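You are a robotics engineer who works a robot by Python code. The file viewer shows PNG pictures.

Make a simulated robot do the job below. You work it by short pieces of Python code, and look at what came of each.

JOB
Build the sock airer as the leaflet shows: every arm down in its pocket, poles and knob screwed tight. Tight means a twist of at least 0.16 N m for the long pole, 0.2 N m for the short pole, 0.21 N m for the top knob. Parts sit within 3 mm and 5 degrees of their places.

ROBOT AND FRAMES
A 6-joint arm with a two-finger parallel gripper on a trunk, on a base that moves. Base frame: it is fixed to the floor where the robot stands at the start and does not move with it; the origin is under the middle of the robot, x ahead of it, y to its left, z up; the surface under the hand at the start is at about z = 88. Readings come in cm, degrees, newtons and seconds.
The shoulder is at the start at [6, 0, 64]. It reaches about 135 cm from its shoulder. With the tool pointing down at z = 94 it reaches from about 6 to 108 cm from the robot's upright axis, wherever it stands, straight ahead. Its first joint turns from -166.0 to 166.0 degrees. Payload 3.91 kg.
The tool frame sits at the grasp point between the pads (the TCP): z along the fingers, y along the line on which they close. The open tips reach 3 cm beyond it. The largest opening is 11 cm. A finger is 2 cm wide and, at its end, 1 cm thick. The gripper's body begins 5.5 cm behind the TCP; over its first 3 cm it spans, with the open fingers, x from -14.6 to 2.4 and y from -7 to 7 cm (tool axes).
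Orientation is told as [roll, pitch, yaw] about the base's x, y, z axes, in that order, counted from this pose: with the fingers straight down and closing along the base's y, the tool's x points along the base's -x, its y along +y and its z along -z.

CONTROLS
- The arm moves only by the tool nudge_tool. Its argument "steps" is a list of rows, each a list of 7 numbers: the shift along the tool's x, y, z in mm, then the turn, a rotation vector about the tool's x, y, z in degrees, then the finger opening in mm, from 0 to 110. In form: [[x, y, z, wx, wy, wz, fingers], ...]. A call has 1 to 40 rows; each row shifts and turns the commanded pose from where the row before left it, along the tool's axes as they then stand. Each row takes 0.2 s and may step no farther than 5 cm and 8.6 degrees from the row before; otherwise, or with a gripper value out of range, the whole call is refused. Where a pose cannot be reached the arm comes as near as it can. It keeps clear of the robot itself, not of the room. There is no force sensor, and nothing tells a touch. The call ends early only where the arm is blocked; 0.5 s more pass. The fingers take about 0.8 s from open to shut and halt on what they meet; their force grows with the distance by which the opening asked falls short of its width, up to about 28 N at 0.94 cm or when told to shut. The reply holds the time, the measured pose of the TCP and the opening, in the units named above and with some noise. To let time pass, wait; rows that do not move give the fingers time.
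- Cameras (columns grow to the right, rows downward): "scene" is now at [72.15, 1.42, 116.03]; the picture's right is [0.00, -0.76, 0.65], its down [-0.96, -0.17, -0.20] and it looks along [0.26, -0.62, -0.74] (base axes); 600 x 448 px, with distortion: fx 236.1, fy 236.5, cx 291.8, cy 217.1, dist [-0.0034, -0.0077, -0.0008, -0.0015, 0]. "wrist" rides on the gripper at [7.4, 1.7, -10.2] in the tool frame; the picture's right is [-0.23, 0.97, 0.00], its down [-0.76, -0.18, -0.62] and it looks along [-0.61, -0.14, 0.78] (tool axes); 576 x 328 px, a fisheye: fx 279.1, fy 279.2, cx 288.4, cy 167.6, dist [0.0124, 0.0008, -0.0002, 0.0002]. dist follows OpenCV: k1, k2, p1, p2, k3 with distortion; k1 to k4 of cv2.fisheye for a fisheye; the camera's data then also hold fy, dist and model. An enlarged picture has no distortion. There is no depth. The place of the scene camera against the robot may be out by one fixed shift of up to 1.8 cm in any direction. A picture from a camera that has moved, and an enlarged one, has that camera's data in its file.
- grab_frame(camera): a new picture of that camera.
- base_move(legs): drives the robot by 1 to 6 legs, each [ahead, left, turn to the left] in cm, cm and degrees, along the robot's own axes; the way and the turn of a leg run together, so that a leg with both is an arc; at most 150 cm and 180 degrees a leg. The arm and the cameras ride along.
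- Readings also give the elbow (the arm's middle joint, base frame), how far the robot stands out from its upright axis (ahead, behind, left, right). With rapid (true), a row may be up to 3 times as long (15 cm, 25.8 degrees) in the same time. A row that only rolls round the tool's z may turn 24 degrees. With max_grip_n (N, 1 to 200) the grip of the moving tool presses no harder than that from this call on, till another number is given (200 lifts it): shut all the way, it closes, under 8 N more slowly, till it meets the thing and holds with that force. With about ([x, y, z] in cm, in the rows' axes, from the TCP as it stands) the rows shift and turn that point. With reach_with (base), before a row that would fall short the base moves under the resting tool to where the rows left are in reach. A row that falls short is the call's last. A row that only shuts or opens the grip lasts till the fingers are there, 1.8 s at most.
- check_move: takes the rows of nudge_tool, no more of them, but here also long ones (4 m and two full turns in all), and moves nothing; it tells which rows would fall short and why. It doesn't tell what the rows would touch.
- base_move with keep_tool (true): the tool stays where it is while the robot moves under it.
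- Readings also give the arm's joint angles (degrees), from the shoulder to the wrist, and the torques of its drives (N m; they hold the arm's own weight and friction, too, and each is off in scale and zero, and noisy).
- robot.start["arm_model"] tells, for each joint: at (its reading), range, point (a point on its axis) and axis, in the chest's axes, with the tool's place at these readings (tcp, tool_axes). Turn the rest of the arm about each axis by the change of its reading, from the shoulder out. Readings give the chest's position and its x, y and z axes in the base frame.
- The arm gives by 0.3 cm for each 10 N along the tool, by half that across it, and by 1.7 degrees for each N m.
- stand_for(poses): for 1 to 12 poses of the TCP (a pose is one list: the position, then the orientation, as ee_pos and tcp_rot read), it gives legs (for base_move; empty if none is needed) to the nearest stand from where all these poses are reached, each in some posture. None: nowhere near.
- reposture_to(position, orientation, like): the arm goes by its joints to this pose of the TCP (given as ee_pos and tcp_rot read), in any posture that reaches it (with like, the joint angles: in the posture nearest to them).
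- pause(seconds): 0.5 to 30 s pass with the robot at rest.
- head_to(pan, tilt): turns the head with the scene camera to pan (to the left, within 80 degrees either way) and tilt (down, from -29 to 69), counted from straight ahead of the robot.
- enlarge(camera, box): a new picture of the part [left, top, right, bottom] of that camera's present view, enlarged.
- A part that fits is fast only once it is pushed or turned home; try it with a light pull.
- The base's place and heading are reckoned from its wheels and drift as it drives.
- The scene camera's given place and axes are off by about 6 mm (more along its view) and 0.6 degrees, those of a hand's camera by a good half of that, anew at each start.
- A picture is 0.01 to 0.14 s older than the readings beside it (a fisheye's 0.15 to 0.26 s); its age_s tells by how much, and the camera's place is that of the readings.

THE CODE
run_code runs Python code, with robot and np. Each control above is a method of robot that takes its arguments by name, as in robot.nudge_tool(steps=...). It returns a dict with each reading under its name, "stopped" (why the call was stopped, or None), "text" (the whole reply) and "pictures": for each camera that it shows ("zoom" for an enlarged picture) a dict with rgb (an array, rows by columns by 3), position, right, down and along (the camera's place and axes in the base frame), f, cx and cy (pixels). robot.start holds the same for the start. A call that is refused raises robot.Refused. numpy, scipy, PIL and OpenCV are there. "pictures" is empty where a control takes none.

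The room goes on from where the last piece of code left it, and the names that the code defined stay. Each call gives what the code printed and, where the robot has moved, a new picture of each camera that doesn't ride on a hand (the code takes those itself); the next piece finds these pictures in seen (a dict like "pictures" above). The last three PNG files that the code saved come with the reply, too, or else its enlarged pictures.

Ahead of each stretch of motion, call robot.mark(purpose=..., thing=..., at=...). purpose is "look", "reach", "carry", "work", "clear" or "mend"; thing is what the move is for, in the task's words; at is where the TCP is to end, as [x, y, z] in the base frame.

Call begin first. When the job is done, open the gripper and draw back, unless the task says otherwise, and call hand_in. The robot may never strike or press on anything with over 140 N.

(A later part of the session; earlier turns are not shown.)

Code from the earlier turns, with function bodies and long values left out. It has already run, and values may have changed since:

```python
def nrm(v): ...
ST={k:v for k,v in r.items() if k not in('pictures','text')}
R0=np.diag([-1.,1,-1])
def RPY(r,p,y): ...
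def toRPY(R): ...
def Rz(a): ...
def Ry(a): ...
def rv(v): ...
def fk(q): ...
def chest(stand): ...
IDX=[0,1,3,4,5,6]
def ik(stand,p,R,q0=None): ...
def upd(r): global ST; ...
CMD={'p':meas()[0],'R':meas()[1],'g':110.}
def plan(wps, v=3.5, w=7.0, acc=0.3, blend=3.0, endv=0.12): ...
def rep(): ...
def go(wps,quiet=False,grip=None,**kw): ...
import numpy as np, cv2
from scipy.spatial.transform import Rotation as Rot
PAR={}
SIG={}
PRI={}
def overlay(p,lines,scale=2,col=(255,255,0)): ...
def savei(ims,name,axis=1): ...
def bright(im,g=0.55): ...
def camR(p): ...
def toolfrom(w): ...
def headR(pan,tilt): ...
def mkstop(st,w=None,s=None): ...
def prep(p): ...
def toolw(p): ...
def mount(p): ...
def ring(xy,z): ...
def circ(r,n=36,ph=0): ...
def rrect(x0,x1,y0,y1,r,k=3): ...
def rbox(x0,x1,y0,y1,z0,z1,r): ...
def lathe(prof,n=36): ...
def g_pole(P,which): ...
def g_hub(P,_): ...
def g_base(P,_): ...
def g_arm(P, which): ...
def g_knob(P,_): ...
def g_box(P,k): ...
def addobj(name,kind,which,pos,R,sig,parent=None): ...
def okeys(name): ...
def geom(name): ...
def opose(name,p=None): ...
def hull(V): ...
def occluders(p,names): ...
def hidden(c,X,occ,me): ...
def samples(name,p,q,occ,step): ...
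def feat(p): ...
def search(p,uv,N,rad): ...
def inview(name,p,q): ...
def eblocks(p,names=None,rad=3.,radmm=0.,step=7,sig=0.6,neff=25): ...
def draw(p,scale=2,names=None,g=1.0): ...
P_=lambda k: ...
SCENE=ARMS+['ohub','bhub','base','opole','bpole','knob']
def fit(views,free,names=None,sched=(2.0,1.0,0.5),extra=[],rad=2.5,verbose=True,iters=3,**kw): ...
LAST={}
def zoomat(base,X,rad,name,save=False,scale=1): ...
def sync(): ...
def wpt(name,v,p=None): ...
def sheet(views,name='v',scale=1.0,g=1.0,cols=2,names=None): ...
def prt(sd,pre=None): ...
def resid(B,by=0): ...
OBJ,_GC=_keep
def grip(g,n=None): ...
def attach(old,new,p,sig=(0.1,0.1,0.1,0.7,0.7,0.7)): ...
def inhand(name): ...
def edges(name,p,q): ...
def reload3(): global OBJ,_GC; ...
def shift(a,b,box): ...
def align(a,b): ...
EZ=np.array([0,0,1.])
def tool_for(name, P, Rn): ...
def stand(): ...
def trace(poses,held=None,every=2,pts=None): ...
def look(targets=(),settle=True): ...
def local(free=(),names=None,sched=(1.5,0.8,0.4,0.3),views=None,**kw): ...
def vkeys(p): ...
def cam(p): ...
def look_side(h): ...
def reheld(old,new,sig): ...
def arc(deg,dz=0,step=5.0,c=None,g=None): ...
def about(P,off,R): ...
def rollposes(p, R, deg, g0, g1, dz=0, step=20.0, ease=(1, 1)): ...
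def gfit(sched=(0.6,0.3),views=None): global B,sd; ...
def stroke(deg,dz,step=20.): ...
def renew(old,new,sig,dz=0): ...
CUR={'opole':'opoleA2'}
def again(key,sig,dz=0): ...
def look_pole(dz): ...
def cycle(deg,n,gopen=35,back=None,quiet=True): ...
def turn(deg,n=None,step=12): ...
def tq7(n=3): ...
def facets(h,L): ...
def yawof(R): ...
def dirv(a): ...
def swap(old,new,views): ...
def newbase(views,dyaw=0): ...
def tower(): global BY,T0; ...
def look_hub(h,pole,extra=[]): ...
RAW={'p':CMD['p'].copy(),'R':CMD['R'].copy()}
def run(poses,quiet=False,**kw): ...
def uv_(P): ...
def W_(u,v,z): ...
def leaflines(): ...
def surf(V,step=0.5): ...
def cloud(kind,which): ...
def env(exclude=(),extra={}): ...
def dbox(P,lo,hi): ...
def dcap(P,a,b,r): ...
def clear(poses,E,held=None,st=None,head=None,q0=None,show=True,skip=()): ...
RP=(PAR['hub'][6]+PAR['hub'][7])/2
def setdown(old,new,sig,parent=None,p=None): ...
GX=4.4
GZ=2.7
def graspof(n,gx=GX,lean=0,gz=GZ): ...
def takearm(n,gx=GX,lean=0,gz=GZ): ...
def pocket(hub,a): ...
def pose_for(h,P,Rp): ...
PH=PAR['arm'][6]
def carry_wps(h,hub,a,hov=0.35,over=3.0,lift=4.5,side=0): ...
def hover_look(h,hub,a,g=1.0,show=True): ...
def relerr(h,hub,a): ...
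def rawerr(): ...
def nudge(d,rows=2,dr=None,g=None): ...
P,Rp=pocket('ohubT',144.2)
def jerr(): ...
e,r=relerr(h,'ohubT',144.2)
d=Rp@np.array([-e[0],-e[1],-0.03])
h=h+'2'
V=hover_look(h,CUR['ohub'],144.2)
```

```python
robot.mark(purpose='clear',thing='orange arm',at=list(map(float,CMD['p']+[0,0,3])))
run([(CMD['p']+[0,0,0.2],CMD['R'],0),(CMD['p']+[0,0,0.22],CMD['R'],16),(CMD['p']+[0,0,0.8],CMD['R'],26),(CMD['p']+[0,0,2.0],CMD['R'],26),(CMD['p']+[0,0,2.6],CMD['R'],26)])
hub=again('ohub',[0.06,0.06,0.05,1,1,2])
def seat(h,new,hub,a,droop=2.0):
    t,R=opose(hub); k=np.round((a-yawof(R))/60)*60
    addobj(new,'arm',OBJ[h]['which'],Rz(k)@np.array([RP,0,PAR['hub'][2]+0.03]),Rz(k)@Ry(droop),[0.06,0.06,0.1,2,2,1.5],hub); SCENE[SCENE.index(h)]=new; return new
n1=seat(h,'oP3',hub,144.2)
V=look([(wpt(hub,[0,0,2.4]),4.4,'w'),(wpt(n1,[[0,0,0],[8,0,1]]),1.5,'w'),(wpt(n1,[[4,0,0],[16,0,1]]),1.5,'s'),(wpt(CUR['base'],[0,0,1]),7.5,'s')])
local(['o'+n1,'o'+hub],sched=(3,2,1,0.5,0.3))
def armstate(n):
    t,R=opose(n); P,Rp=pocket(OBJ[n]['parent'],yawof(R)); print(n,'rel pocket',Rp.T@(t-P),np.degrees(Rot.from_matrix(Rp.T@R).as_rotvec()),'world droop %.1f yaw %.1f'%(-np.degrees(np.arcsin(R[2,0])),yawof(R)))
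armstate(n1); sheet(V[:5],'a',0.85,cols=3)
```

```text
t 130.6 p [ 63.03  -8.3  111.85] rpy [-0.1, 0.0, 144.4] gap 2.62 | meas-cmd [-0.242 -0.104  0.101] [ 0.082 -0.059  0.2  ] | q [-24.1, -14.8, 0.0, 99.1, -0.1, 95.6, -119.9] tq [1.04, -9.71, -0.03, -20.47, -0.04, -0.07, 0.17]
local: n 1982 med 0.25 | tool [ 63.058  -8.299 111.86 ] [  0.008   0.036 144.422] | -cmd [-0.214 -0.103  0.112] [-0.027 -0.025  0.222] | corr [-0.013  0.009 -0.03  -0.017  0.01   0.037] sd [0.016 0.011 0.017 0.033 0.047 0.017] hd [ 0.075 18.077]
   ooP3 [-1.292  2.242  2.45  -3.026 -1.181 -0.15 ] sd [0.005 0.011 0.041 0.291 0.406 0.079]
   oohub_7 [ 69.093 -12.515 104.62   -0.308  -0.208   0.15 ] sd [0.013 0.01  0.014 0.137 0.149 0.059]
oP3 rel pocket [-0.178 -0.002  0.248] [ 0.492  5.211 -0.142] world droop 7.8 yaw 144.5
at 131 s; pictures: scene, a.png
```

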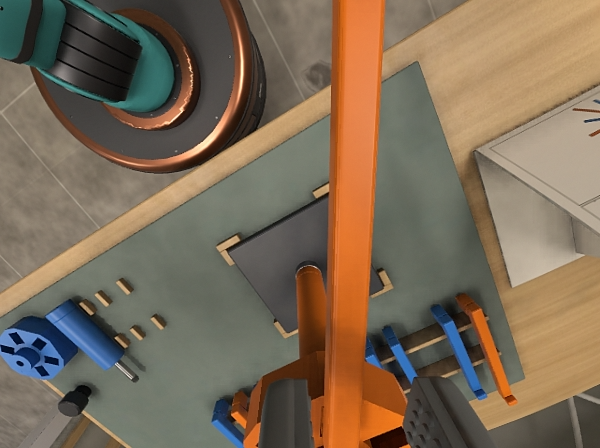

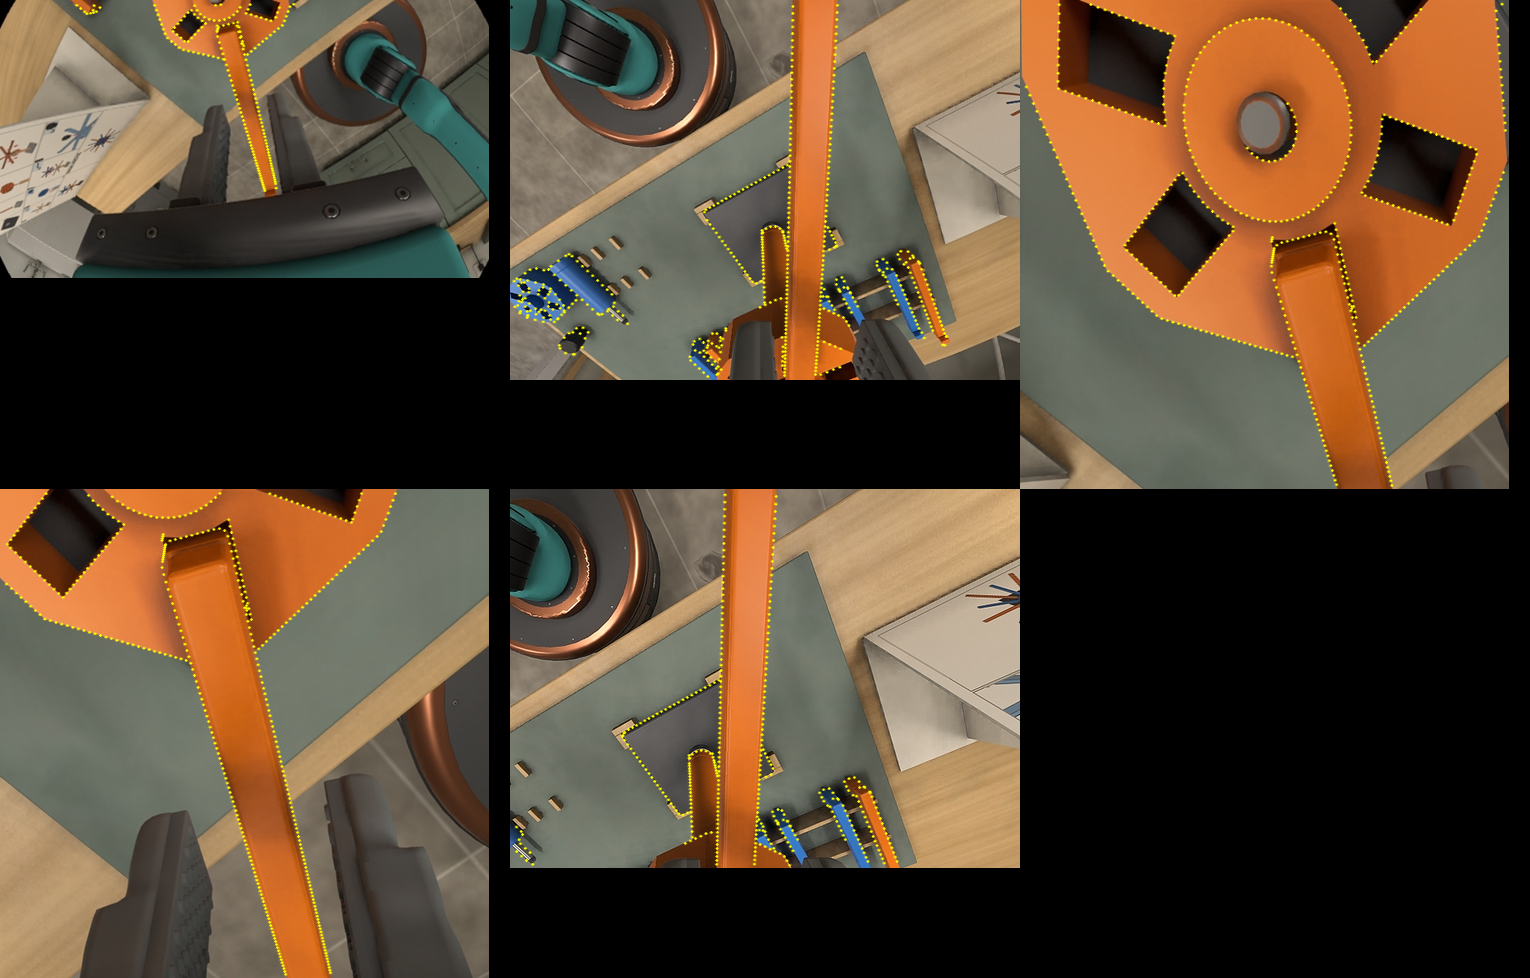

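```python
z1=zoomat(V[0],wpt(n1,[0.3,0,0.5]),1.7,'Wpeg',save=False); V.append(z1)
z2=zoomat(V[0],wpt(n1,[15.6,0,1.5]),1.5,'Wtip',save=False); V.append(z2)
savei([bright(overlay(z1,[],1.4),0.7),bright(overlay(z2,[],1.0),0.7)],'a')
PAR['o'+n1][:3]=Rz(120)@np.array([RP+0.05,0,PAR['hub'][2]+0.1]); PAR['o'+n1][3:]=Rz(120)@np.array([0,2.0,0]); PRI['o'+n1][:]=PAR['o'+n1]
local(['o'+n1,'o'+hub],sched=(1,0.5,0.3)); armstate(n1); print(toRPY(opose(hub)[1]@R0)); sheet([z1,z2,V[4]],'b',1.0,cols=3)
```

```text
local: n 2479 med 0.34 | tool [ 63.057  -8.297 111.859] [  0.002   0.027 144.422] | -cmd [-0.215 -0.101  0.11 ] [-0.016 -0.021  0.221] | corr [-0.014  0.011 -0.032 -0.006  0.015  0.037] sd [0.016 0.011 0.017 0.032 0.046 0.017] hd [ 0.081 18.087]
   ooP3 [-1.386  2.409  2.425 -3.08  -0.988 -0.123] sd [0.003 0.008 0.031 0.199 0.275 0.057]
   oohub_7 [ 69.087 -12.511 104.621  -0.269  -0.134   0.165] sd [0.013 0.009 0.013 0.113 0.122 0.052]
oP3 rel pocket [ 0.013 -0.004  0.224] [ 0.686  5.161 -0.111] world droop 7.6 yaw 144.5
[-2.104 -1.283 24.661]
at 131 s; pictures: a.png, b.png
```

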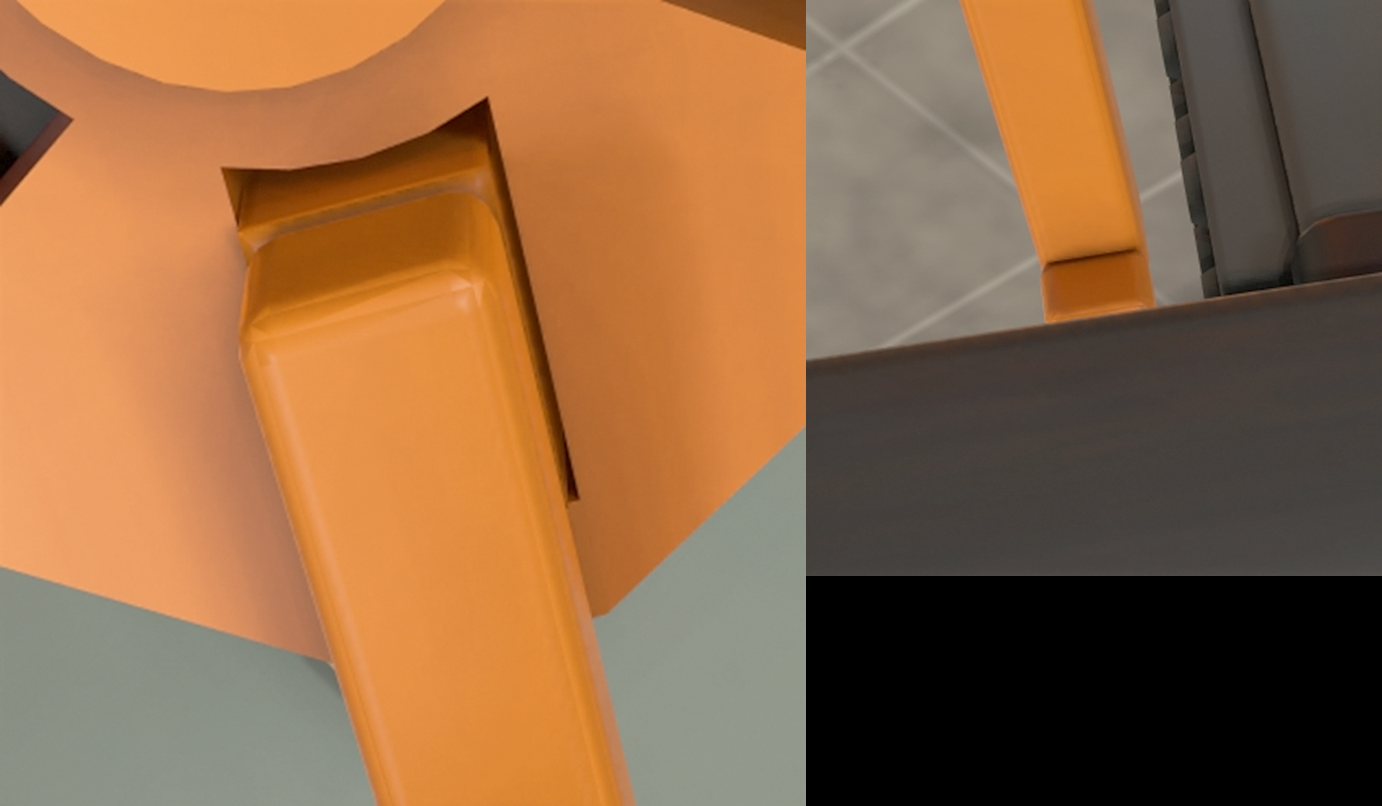

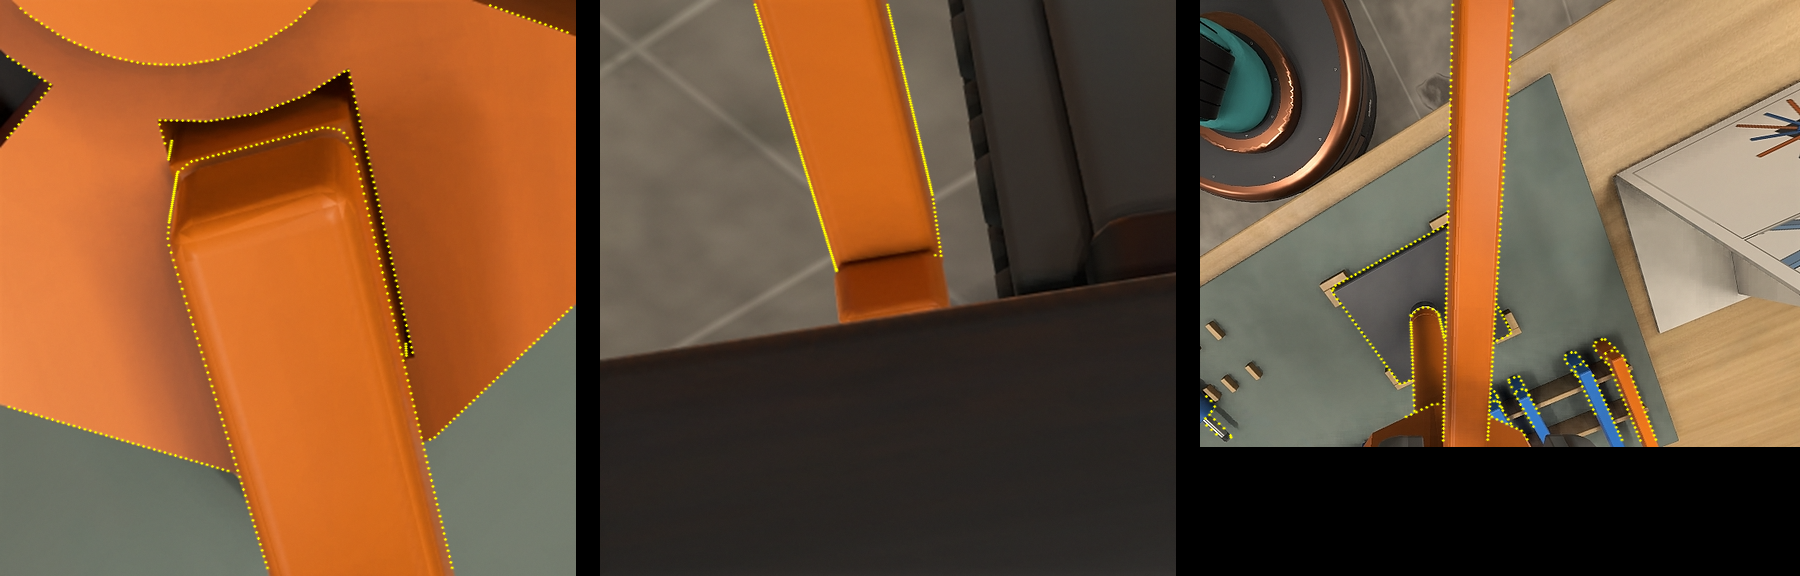

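```python
P,Rp=pocket(hub,144.2); dv=dirv(yawof(Rp)); off=toolw(LAST['w'])[0]-CMD['p']
ztop=P[2]+PAR['arm'][1]; pp=np.array([*(P+dv*0.2)[:2],ztop+3.0])-off*[0.5,1,0.3]; print(P,ztop,pp)
robot.mark(purpose='work',thing='orange arm',at=list(map(float,pp)))
go([(pp+dv*2+[0,0,1.3],None,6),(pp+[0,0,0.9],None,0),(pp+[0,0,0.3],None,0,0.5),(pp-[0,0,0.6],None,0,0.25)],blend=0.5)
V=look([(wpt(hub,[0,0,2.4]),4.4,'w'),(wpt(n1,[[0,0,0],[8,0,1]]),1.5,'w'),(wpt(n1,[[4,0,0],[16,0,1]]),1.5,'s'),(wpt(CUR['base'],[0,0,1]),7.5,'s')])
PAR['o'+n1][:3]=Rz(120)@np.array([RP,0,PAR['hub'][2]]); PAR['o'+n1][3:]=Rz(120)@np.array([0,-2.0,0]); PRI['o'+n1][:]=PAR['o'+n1]
local(['o'+n1,'o'+hub],sched=(2,1,0.5,0.3)); armstate(n1); rep(); sheet(V[:5],'a',0.85,cols=3)
```

```text
[ 66.755 -10.859 106.702] 107.85561545136379 [ 66.699 -10.642 110.823]
t 133.1 p [ 66.66 -10.88 110.9 ] rpy [0.0, 0.3, 144.3] gap 0.0 | meas-cmd [-0.039 -0.238  0.677] [-0.175 -0.244  0.1  ] | q [-19.6, -12.7, 0.0, 98.5, -0.3, 93.9, -124.3] tq [-1.45, -6.5, -0.22, -12.27, 0.76, 0.27, 0.18]
local: n 1776 med 0.29 | tool [ 66.66  -10.797 110.825] [  0.011   0.417 144.425] | -cmd [-0.04  -0.155  0.603] [-0.252 -0.332  0.225] | corr [ 0.045  0.043 -0.023 -0.063 -0.021  0.079] sd [0.009 0.008 0.014 0.026 0.03  0.017] hd [ 0.076 18.024]
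   ooP3 [-1.302  2.266  2.214  2.795  2.394 -0.115] sd [0.01  0.019 0.045 0.954 1.342 0.123]
   oohub_7 [ 69.119 -12.516 104.595  -0.653  -0.379   0.277] sd [0.008 0.007 0.013 0.106 0.121 0.065]
oP3 rel pocket [-0.153 -0.005  0.012] [ 0.678 -1.618 -0.103] world droop 1.3 yaw 144.6
t 133.6 p [ 66.66 -10.87 110.9 ] rpy [0.0, 0.3, 144.3] gap 0.0 | meas-cmd [-0.039 -0.228  0.677] [-0.175 -0.244  0.1  ] | q [-19.6, -12.7, 0.0, 98.5, -0.4, 93.9, -124.3] tq [-1.28, -5.38, -0.07, -12.66, 0.71, 0.17, 0.17]
at 134 s; pictures: scene, a.png
```

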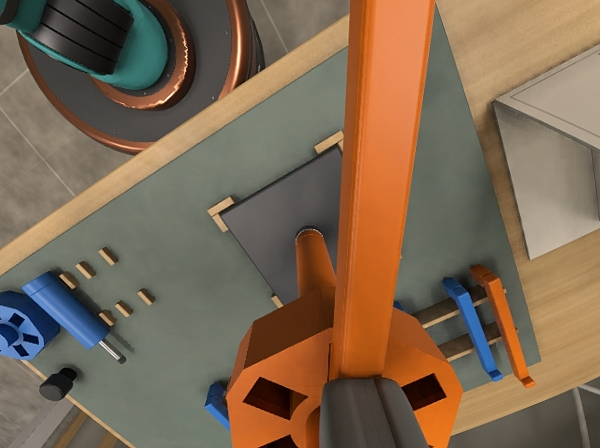

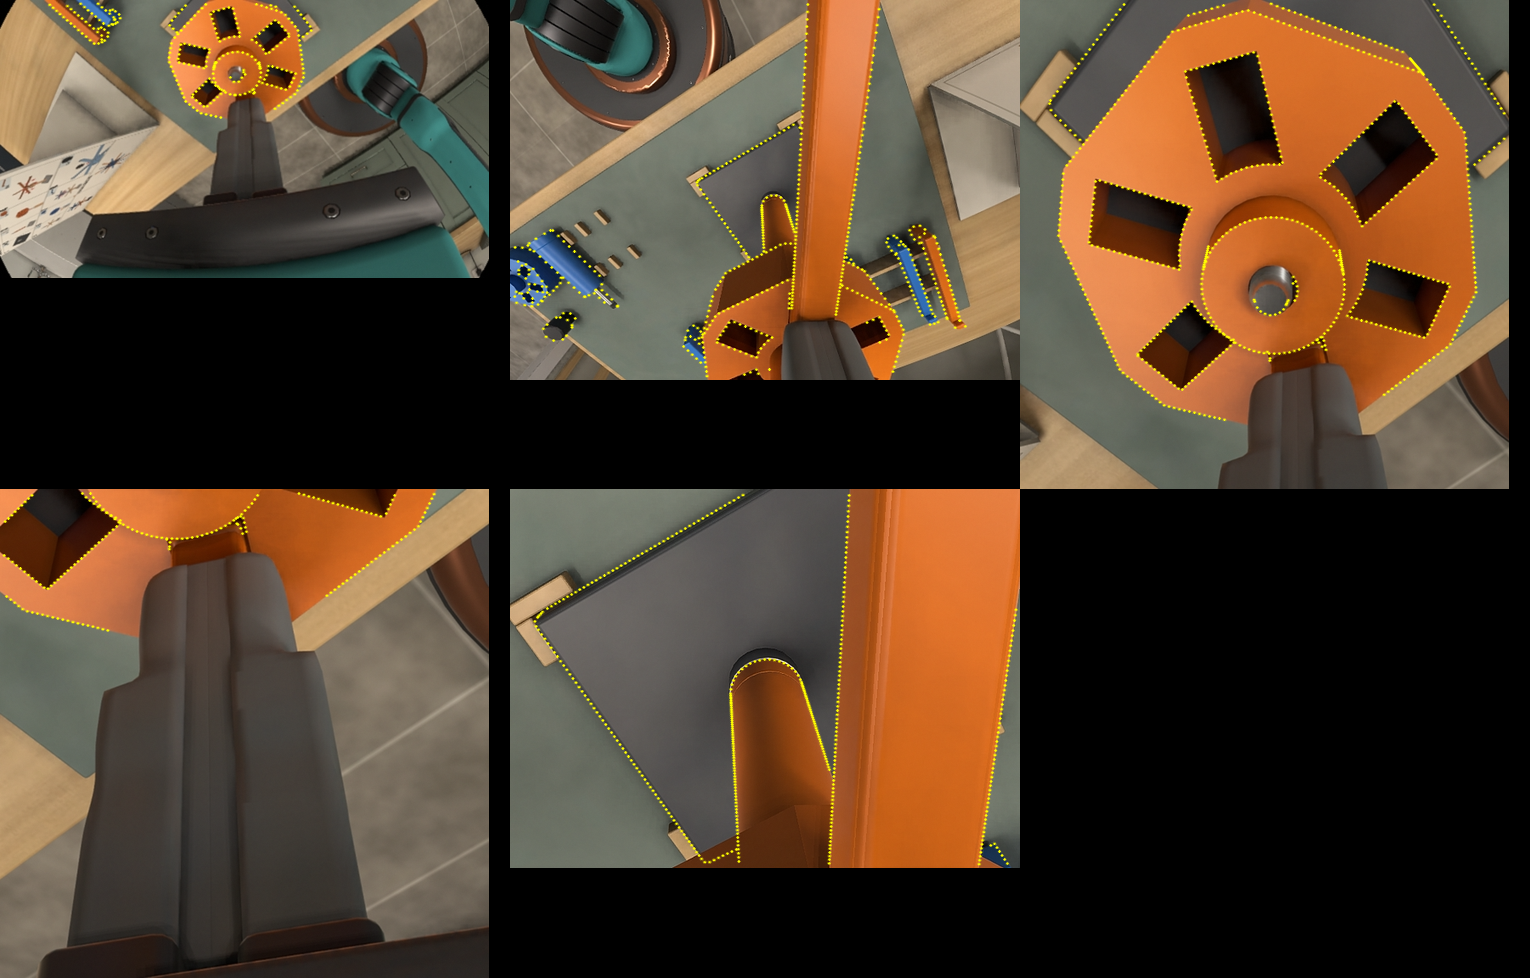

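```python
robot.mark(purpose='clear',thing='orange arm',at=list(map(float,CMD['p']+[0,0,2.6])))
go([(CMD['p']+[0,0,0.7],None,0,0.3),(CMD['p']+[0,0,2.6],None,20,1.0)],blend=0.1)
V=look([(wpt(hub,[0,0,2.4]),4.4,'w'),(wpt(n1,[[0,0,0],[8,0,1]]),1.5,'w'),(wpt(n1,[[0,0,0],[16,0,1]]),1.5,'s'),(wpt(CUR['base'],[0,0,1]),7.5,'s'),(wpt(n1,[0.3,0,0.5]),1.7)])
PAR['o'+n1][:3]=Rz(120)@np.array([RP,0,PAR['hub'][2]+0.05]); PAR['o'+n1][3:]=Rz(120)@np.array([0,1.0,0]); PRI['o'+n1][:]=PAR['o'+n1]
local(['o'+n1,'o'+hub],sched=(3,2,1,0.5,0.3)); armstate(n1); rep(); sheet(V[1:],'a',0.85,cols=3)
```

```text
t 135.0 p [ 66.59 -10.91 112.92] rpy [-0.2, -0.1, 144.3] gap 2.02 | meas-cmd [-0.109 -0.268  0.097] [ 0.221 -0.036  0.1  ] | q [-19.4, -12.4, 0.0, 96.0, 0.1, 96.2, -124.5] tq [0.0, -11.4, 0.53, -20.38, 0.06, -0.07, 0.14]
local: n 3170 med 0.42 | tool [ 66.591 -10.768 112.912] [ -0.168  -0.106 144.418] | -cmd [-0.108 -0.126  0.089] [ 0.2   -0.012  0.217] | corr [ 0.022  0.071  0.009  0.017 -0.045  0.085] sd [0.004 0.005 0.01  0.017 0.018 0.015] hd [ 0.107 17.981]
   ooP3 [-1.412  2.427  2.297 -3.042  0.45  -0.045] sd [0.003 0.004 0.006 0.242 0.184 0.07 ]
   oohub_7 [ 69.154 -12.528 104.617  -0.563  -0.151  -0.314] sd [0.004 0.004 0.009 0.067 0.067 0.045]
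oP3 rel pocket [0.042 0.01  0.096] [ 1.912  4.409 -0.012] world droop 7.1 yaw 144.2
t 135.5 p [ 66.59 -10.91 112.91] rpy [-0.1, -0.1, 144.3] gap 2.02 | meas-cmd [-0.109 -0.268  0.087] [0.14  0.023 0.1  ] | q [-19.4, -12.4, 0.0, 96.0, 0.1, 96.3, -124.5] tq [0.65, -12.09, -0.96, -19.98, 0.14, -0.16, 0.09]
at 135 s; pictures: scene, a.png
```

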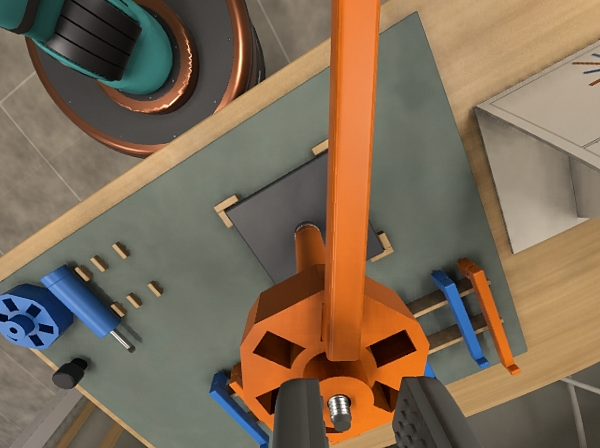

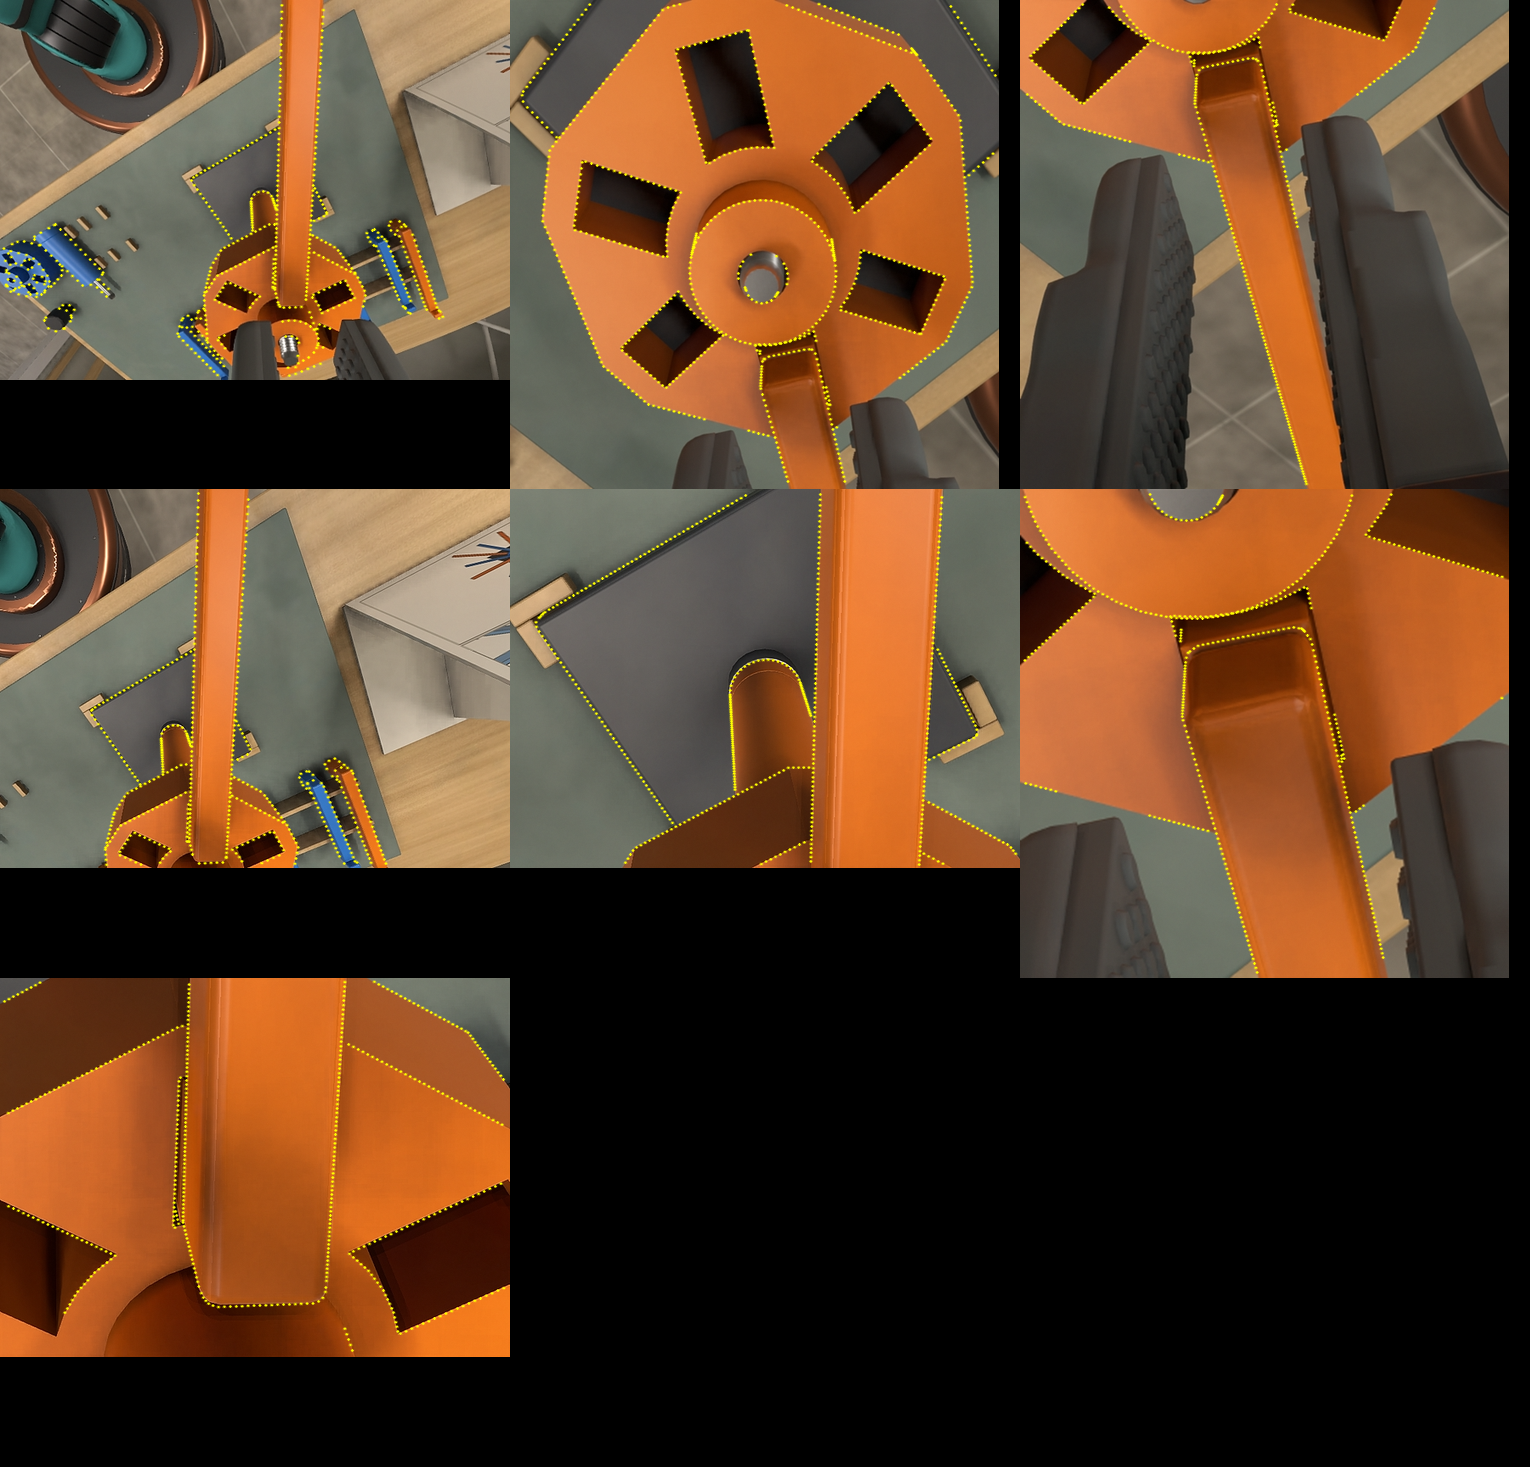

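```python
def shiftcmd(dp,dr):
    CMD['p']=CMD['p']+np.array(dp); CMD['R']=rv(np.array(dr,float))@CMD['R']; RAW['p']=CMD['p'].copy(); RAW['R']=CMD['R'].copy()
shiftcmd([-0.09,-0.09,0.04],[0.18,0,0.26])
def yawcmd():
    # unwrapped tool yaw, from the last joint
    q=ST['joint angles']; y=-q[0]-q[6]+ST['robot x, y, heading'][2]; y0=np.degrees(np.arctan2(-CMD['R'][0,1],CMD['R'][1,1])); return y0+360*np.round((y-y0)/360)
def fetch_plan(n,gx=GX,lean=0,zsafe=113.5,gap=21,gz=GZ):
    pg,Rg=graspof(n,gx,lean,gz); y0=yawcmd(); y1=yawof(opose(n)[1]); p0=CMD['p']; up=-Rg[:,2]*0+EZ
    zs=max(zsafe,p0[2]); wps=[]
    if p0[2]<zsafe-0.3: wps.append((np.array([*p0[:2],zs]),None,26))
    fs=[(0.3,0.05),(0.6,0.3),(0.88,0.7)] if abs(y1-y0)>70 else [(0.7,0.65)]
    for f,fr in fs: wps.append((np.array([*(p0+(pg-p0)*fr)[:2],zs]),RPY(0,lean*fr,y0+(y1-y0)*f),gap+3))
    wps+=[(pg+up*11,Rg,gap),(pg+up*3,Rg,gap),(pg,Rg,gap,1.5)]
    return plan(wps,w=8,blend=3)
def ok(b,m,lim=0.35,**kw):
    bad={k:v for k,v in b.items() if v[0]<kw.get(k,lim if k=='finger' else 1.0)}
    if bad or m<0.3: print('NOT OK',bad,m)
    return not bad and m>=0.3
def fetch(n,thing,**kw):
    ps=fetch_plan(n,**kw); b,m,q=clear(ps,env())
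    if not ok(b,m): return None
    robot.mark(purpose='reach',thing=thing,at=list(map(float,ps[-1][0])))
    if not run(ps,quiet=True): return None
    grip(0)
    if not 1.0<ST['finger_gap']<1.2: print('odd gap'); return None
    return takearm(n,kw.get('gx',GX),kw.get('lean',0),kw.get('gz',GZ))
def hover(h,hubkey,a,first=True):
    hub=CUR[hubkey]; V=hover_look(h,hub,a); PRI['o'+hub][:]=PAR['o'+hub]
    local(['o'+h,'o'+hub],sched=(3,2,1,0.5,0.3) if first else (1.2,0.6,0.3)); return relerr(h,hub,a)
def carry(h,hubkey,a,thing,**kw):
    ps=plan(carry_wps(h,CUR[hubkey],a,**kw),w=8,blend=3); n=len(ps); b,m,q=clear(ps,env(),h,skip=(0,1,2)+tuple(range(n-7,n)))
    if not ok(b,m): return False
    robot.mark(purpose='carry',thing=thing,at=list(map(float,ps[-1][0])))
    if not run(ps,quiet=True): return False
    hover(h,hubkey,a); rawerr(); return True
SIG['o'+hub][:]=[0.08,0.08,0.06,1.5,1.5,2]
h=fetch('o5','orange arm')
if h and carry(h,'ohub',84.2,'orange arm'): sheet(LAST['V'][:6],'a',0.85,cols=3)
```

```text
n 27 joint margin 18.3 [ -19.  -12.   95.    0.   97. -119.] ikerr 0.00 {'finger': (0.5, 'o5', 26), 'cam': (3.7, 'ohub_7', 23), 'head': (4.3, 'o5', 26), 'fore': (5.9, 'ohub_7', 26)}
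t 141.9 p [ 86.62 -16.47  94.02] rpy [0.0, -0.1, -5.9] gap 1.06 | meas-cmd [-0.007 -0.12   0.161] [-0.01  -0.099 -0.103] | q [-8.6, 4.5, 0.0, 98.7, 0.0, 76.6, 14.9] tq [0.91, -30.33, 0.31, -21.3, -0.02, -0.25, 0.11]
n 21 joint margin 17.8 [-17.  -3.  86.   0.  97.  -2.] ikerr 0.00 {'finger': (1.0, 'b4', 0), 'cam': (3.3, 'ohub_7', 2), 'head': (5.4, 'b6', 0), 'held': (1.6, 'ohub_7', 6)}
local: n 2938 med 0.43 | tool [ 69.687  -5.269 111.316] [-2.354  1.324 83.833] | -cmd [-0.024 -0.011  0.031] [ 0.133 -0.158 -0.298] | corr [ 0.014  0.075  0.011 -0.016 -0.076  0.027] sd [0.006 0.011 0.009 0.028 0.016 0.013] hd [ 0.123 18.014]
   oo5H [ 4.498  0.02   2.58   0.202  0.612 -0.022] sd [0.003 0.002 0.013 0.089 0.09  0.022]
   oohub_7 [ 69.127 -12.519 104.645  -0.85   -0.357  -0.377] sd [0.005 0.009 0.007 0.079 0.051 0.028]
peg foot rel pocket [rad,tan,z] [-0.188 -0.059  0.472] rot [-0.102  0.208 -0.227]
raw err [-0.024 -0.011  0.031] [ 0.133 -0.158 -0.297]
at 147 s; pictures: scene, a.png
```

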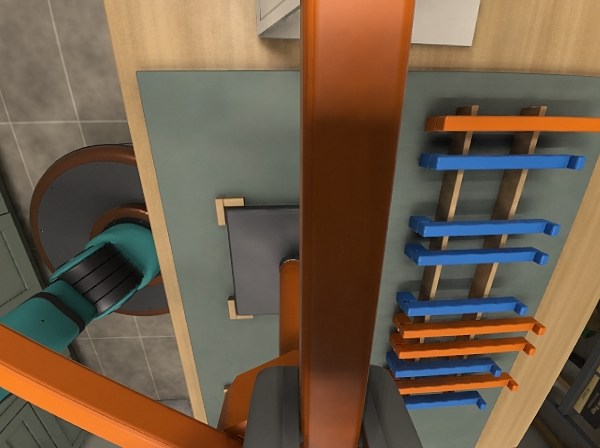

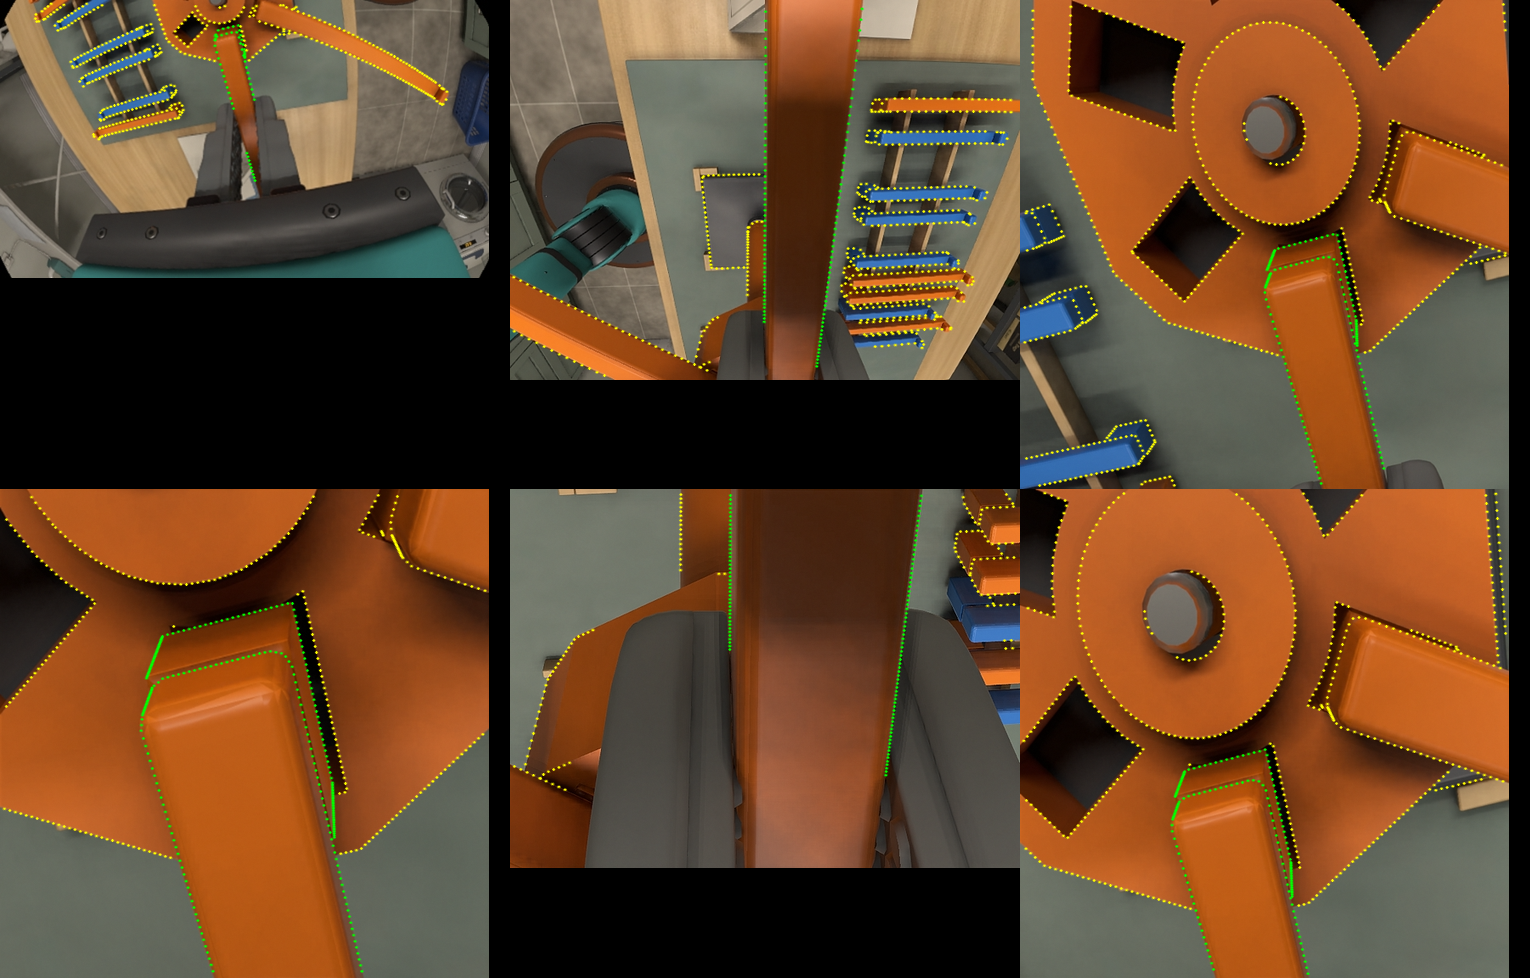

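```python
def lineup(h,hubkey,a,zt=0.15,maxit=4):
    e,r=relerr(h,CUR[hubkey],a)
    for it in range(maxit):
        if abs(e[0])<0.05 and abs(e[1])<0.032 and e[2]<0.3: return e
        P,Rp=pocket(CUR[hubkey],a); t,R=opose(h,LAST['w']); foot=t-R[:,2]*PH
        dr=np.where(np.abs(r)>[0.8,0.9,0.7],-r*0.8,0); drw=Rp@dr
        d=Rp@np.array([-e[0],-e[1],min(0,zt-e[2]) if e[2]>0.07 else 0.1])-np.cross(np.radians(drw),foot-CMD['p'])
        nudge(d,3 if np.linalg.norm(d)>0.25 else 2,dr=drw); print(' nudge',Rp.T@d,dr)
        e,r=hover(h,hubkey,a,first=False)
    return e
def enter(h,hubkey,a,e):
    P,Rp=pocket(CUR[hubkey],a)
    nudge(Rp@np.array([-e[0]*0.5,-e[1]*0.5,-e[2]-0.32]),3)
    e,r=hover(h,hubkey,a,first=False); return e
def letdown(h,hubkey,a,e,new,thing,droop=4.0,rise=2.6):
    hub=CUR[hubkey]; P,Rp=pocket(hub,a); tp,tR,_=toolw(LAST['w']); t,R=opose(h,LAST['w'])
    d=Rp@np.array([-e[0]*0.5,-e[1]*0.5,-PH-e[2]]); p1=CMD['p']+d; R1=CMD['R']
    piv=P+Rp[:,0]*1.44+(CMD['p']-tp); A=rv(Rp[:,1]*droop); p2=piv+A@(p1-piv)-[0,0,0.12]; R2=A@R1
    ps=plan([(p1+Rp[:,2]*0.2,R1,0,0.6),(p1-[0,0,0.14],R1,0,0.2),(p2,R2,0,0.7)],blend=0.02,w=6)
    if not run(ps): return
    robot.mark(purpose='clear',thing=thing,at=list(map(float,p2+[0,0,rise])))
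    run([(p2+[0,0,0.05],R2,15),(p2+[0,0,0.3],R2,26),(p2+[0,0,1.3],R2,26),(p2+[0,0,rise-0.3],R2,26),(p2+[0,0,rise],R2,26)],quiet=True)
    n=seat(h,new,hub,a,4.3); PAR['o'+n][2]+=0.07; PRI['o'+n][2]+=0.07; SIG['o'+n][:]=[0.04,0.04,0.06,1.2,1.2,1.2]
    return n
def check_arm(n,hubkey):
    hub=CUR[hubkey]; PRI['o'+hub][:]=PAR['o'+hub]
    V=look([(wpt(hub,[0,0,2.4]),4.4,'w'),(wpt(n,[[0,0,0],[8,0,1]]),1.5,'w'),(wpt(n,[[4,0,0],[12,0,1]]),1.5,'s'),(wpt(CUR['base'],[0,0,1]),7.5,'s'),(wpt(n,[0.3,0,0.5]),1.7,'w')])
    local(['o'+hub],names=[x for x in SCENE if OBJ[x]['parent']!=hub],sched=(3,2,1,0.5))
    local(['o'+hub]+['o'+x for x in SCENE if OBJ[x]['parent']==hub],sched=(1.2,0.6,0.3))
    for x in SCENE:
        if OBJ[x]['parent']==hub: armstate(x)
    print('hub rpy',toRPY(opose(hub)[1]@R0)); return V
def insert(h,hubkey,a,new,thing):
    robot.mark(purpose='work',thing=thing,at=list(map(float,CMD['p']-[0,0,2])))
    e=lineup(h,hubkey,a)
    if abs(e[0])>0.07 or abs(e[1])>0.05: print('not lined up'); return None
    e=enter(h,hubkey,a,e)
    if e[2]>-0.15: print('did not enter'); return None
    n=letdown(h,hubkey,a,e,new,thing)
    if n: check_arm(n,hubkey)
    return n
_local=local
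def local(*a,**k):
    import io,contextlib
    if VERB[0]: return _local(*a,**k)
    with contextlib.redirect_stdout(io.StringIO()): sd=_local(*a,**k)
    r=np.concatenate([b[1]() for b in LAST['B']]); med=np.median(abs(r))
    if med>0.6: print('  fit med %.2f'%med)
    return sd
VERB=[False]
n=insert(h,'ohub',84.2,'oP2','orange arm'); sheet(LAST['V'],'a',0.7,cols=4)
```

```text
peg foot rel pocket [rad,tan,z] [-0.188 -0.059  0.472] rot [-0.102  0.208 -0.227]
 nudge [ 0.188  0.059 -0.322] [0. 0. 0.]
peg foot rel pocket [rad,tan,z] [-0.001 -0.033  0.138] rot [-0.172  0.155 -0.225]
 nudge [ 0.001  0.033 -0.   ] [0. 0. 0.]
peg foot rel pocket [rad,tan,z] [0.051 0.052 0.147] rot [-0.446  0.132 -0.26 ]
 nudge [-0.051 -0.052 -0.   ] [0. 0. 0.]
peg foot rel pocket [rad,tan,z] [-0.068 -0.032  0.1  ] rot [-0.193  0.133 -0.198]
 nudge [0.068 0.032 0.   ] [0. 0. 0.]
peg foot rel pocket [rad,tan,z] [ 0.003 -0.037  0.185] rot [-0.188  0.184 -0.205]
peg foot rel pocket [rad,tan,z] [ 0.022  0.043 -0.427] rot [-0.386  0.183 -0.39 ]
t 155.3 p [ 69.77  -5.07 109.09] rpy [-2.2, 5.2, 84.0] gap 1.06 | meas-cmd [ 0.004 -0.115  0.161] [ 0.271 -0.002  0.035] | q [-26.6, -7.9, 0.0, 96.1, -5.6, 92.6, -57.3] tq [1.01, -15.75, -0.26, -19.74, -0.12, -0.14, 0.19]
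oP3 rel pocket [0.033 0.037 0.143] [2.648 4.792 0.024] world droop 7.4 yaw 144.3
oP2 rel pocket [ 0.029 -0.034  0.108] [-2.375  4.406  0.263] world droop 6.6 yaw 84.0
hub rpy [-2.744 -0.432 24.042]
at 157 s; pictures: scene, a.png
```

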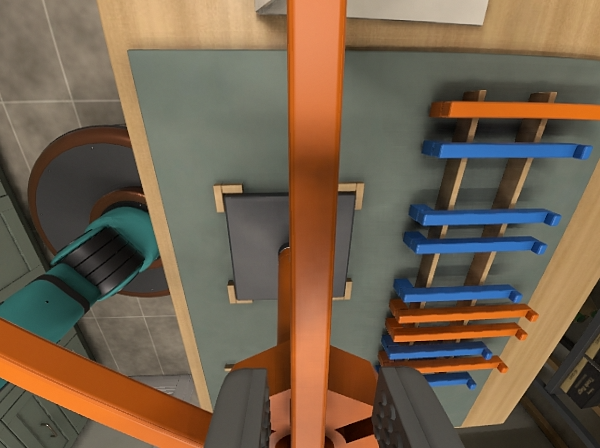

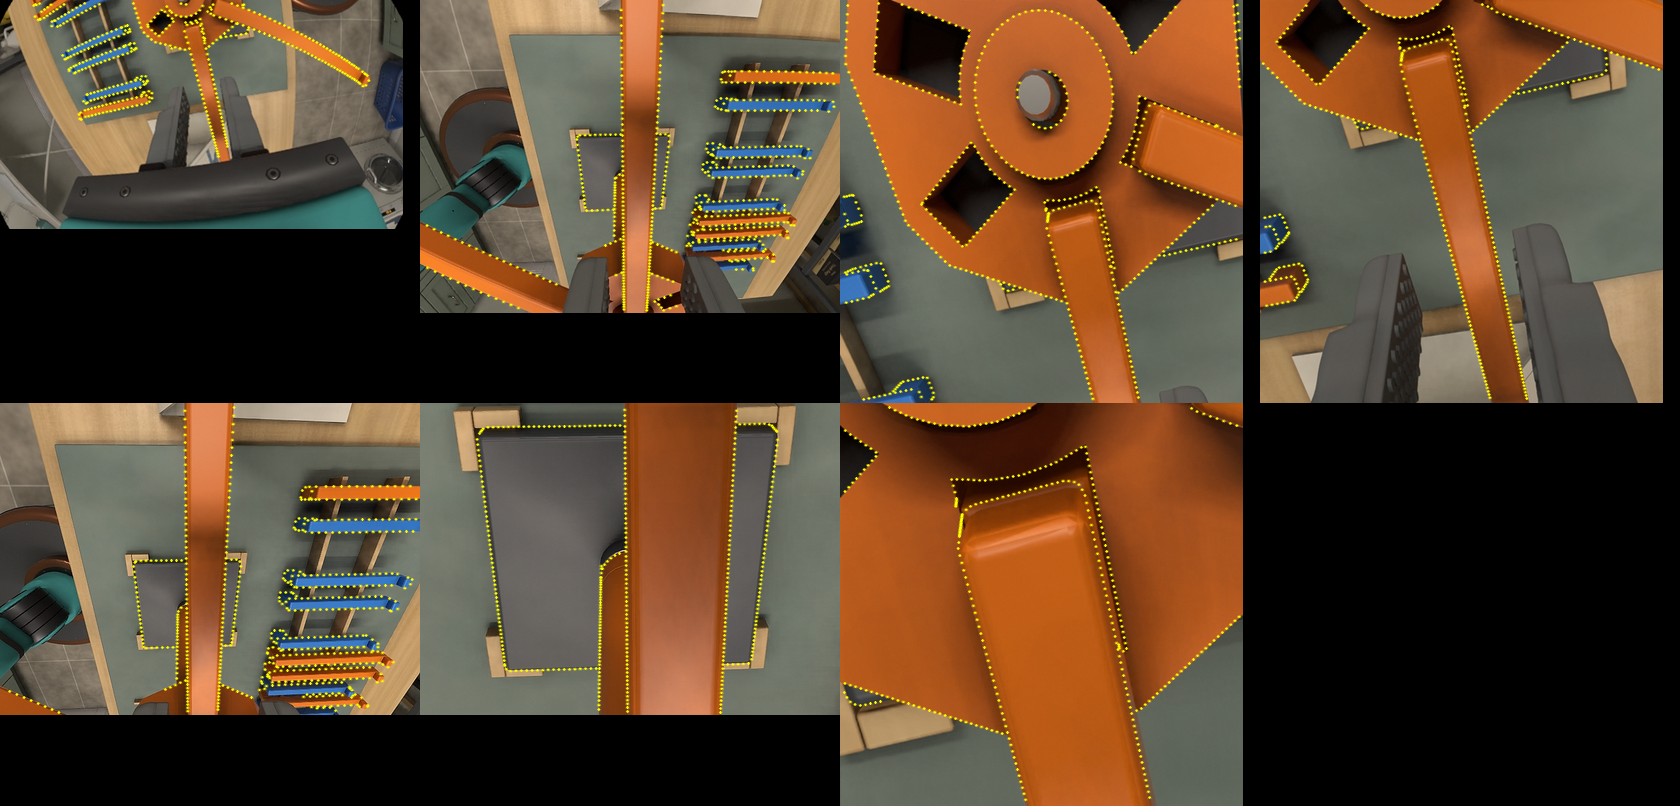

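```python
robot.mark(purpose='look',thing='own forearm, for clearance to the airer',at=list(map(float,CMD['p'])))
upd(robot.head_to(pan=80,tilt=5)); print(ST['stands out'],ST['elbow'])
V=look([])
q=np.array(ST['joint angles']); c,Rc=chest(stand()); pts=fk(q)[2]@Rc.T+c; print(pts)
def tube(a,b,r,n=6):
    d=nrm(b-a); e1=nrm(np.cross(d,EZ)); e2=np.cross(d,e1); th=np.linspace(0,2*np.pi,25)
    return [[a,b]]+[a+(b-a)*f+r*(np.outer(np.cos(th),e1)+np.outer(np.sin(th),e2)) for f in np.linspace(0,0.75,n)]
savei(overlay(V[1],tube(pts[4],pts[5],5)+[[pts[1],pts[3]]],2),'a')
```

```text
[58.2, 30.5, 35.2, 30.5] [20.51, -28.11, 123.34]
[[ 23.468 -26.325  48.98 ]
 [ 23.39  -26.327  63.98 ]
 [ 21.265 -27.383  81.598]
 [ 20.383 -27.743 123.347]
 [ 35.579 -19.919 129.351]
 [ 68.56   -2.958 132.31 ]
 [ 68.803  -3.63  125.347]]
at 160 s; pictures: scene, a.png
```

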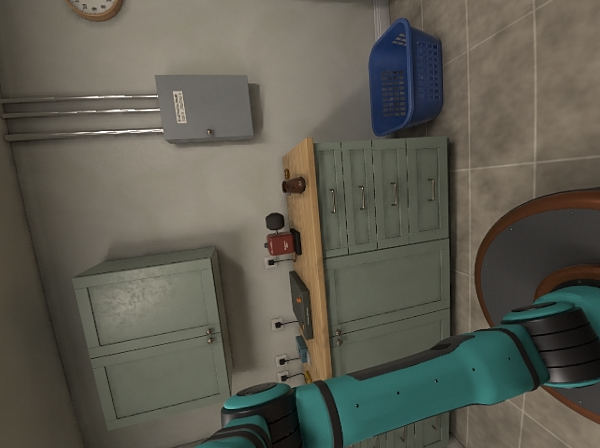

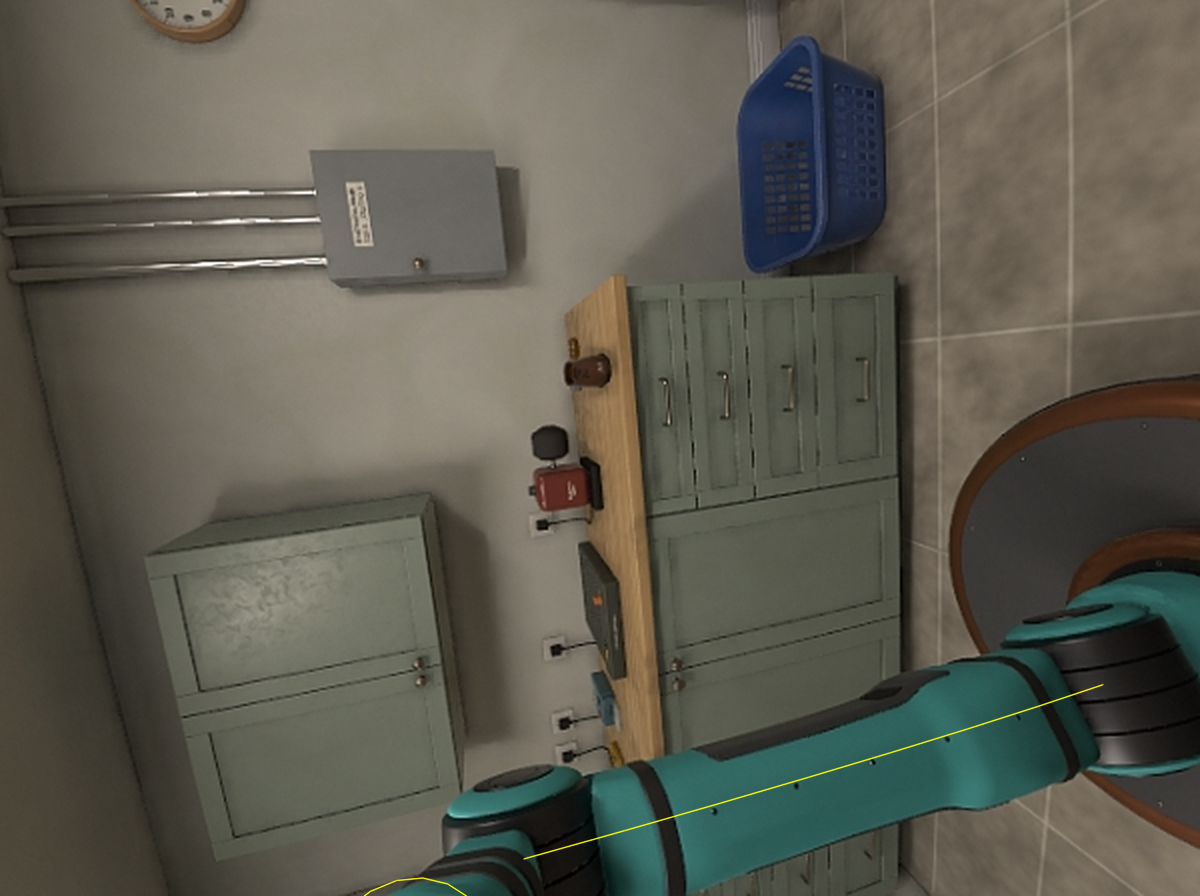

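```python
upd(robot.head_to(pan=80,tilt=32)); print(ST['head pan, tilt'],ST['stopped'])
V=look([])
savei(overlay(V[1],tube(pts[4],pts[5],5)+[[pts[1],pts[3]]],2),'a')
```

```text
[79.9, 32.0] None
at 162 s; pictures: scene, a.png
```

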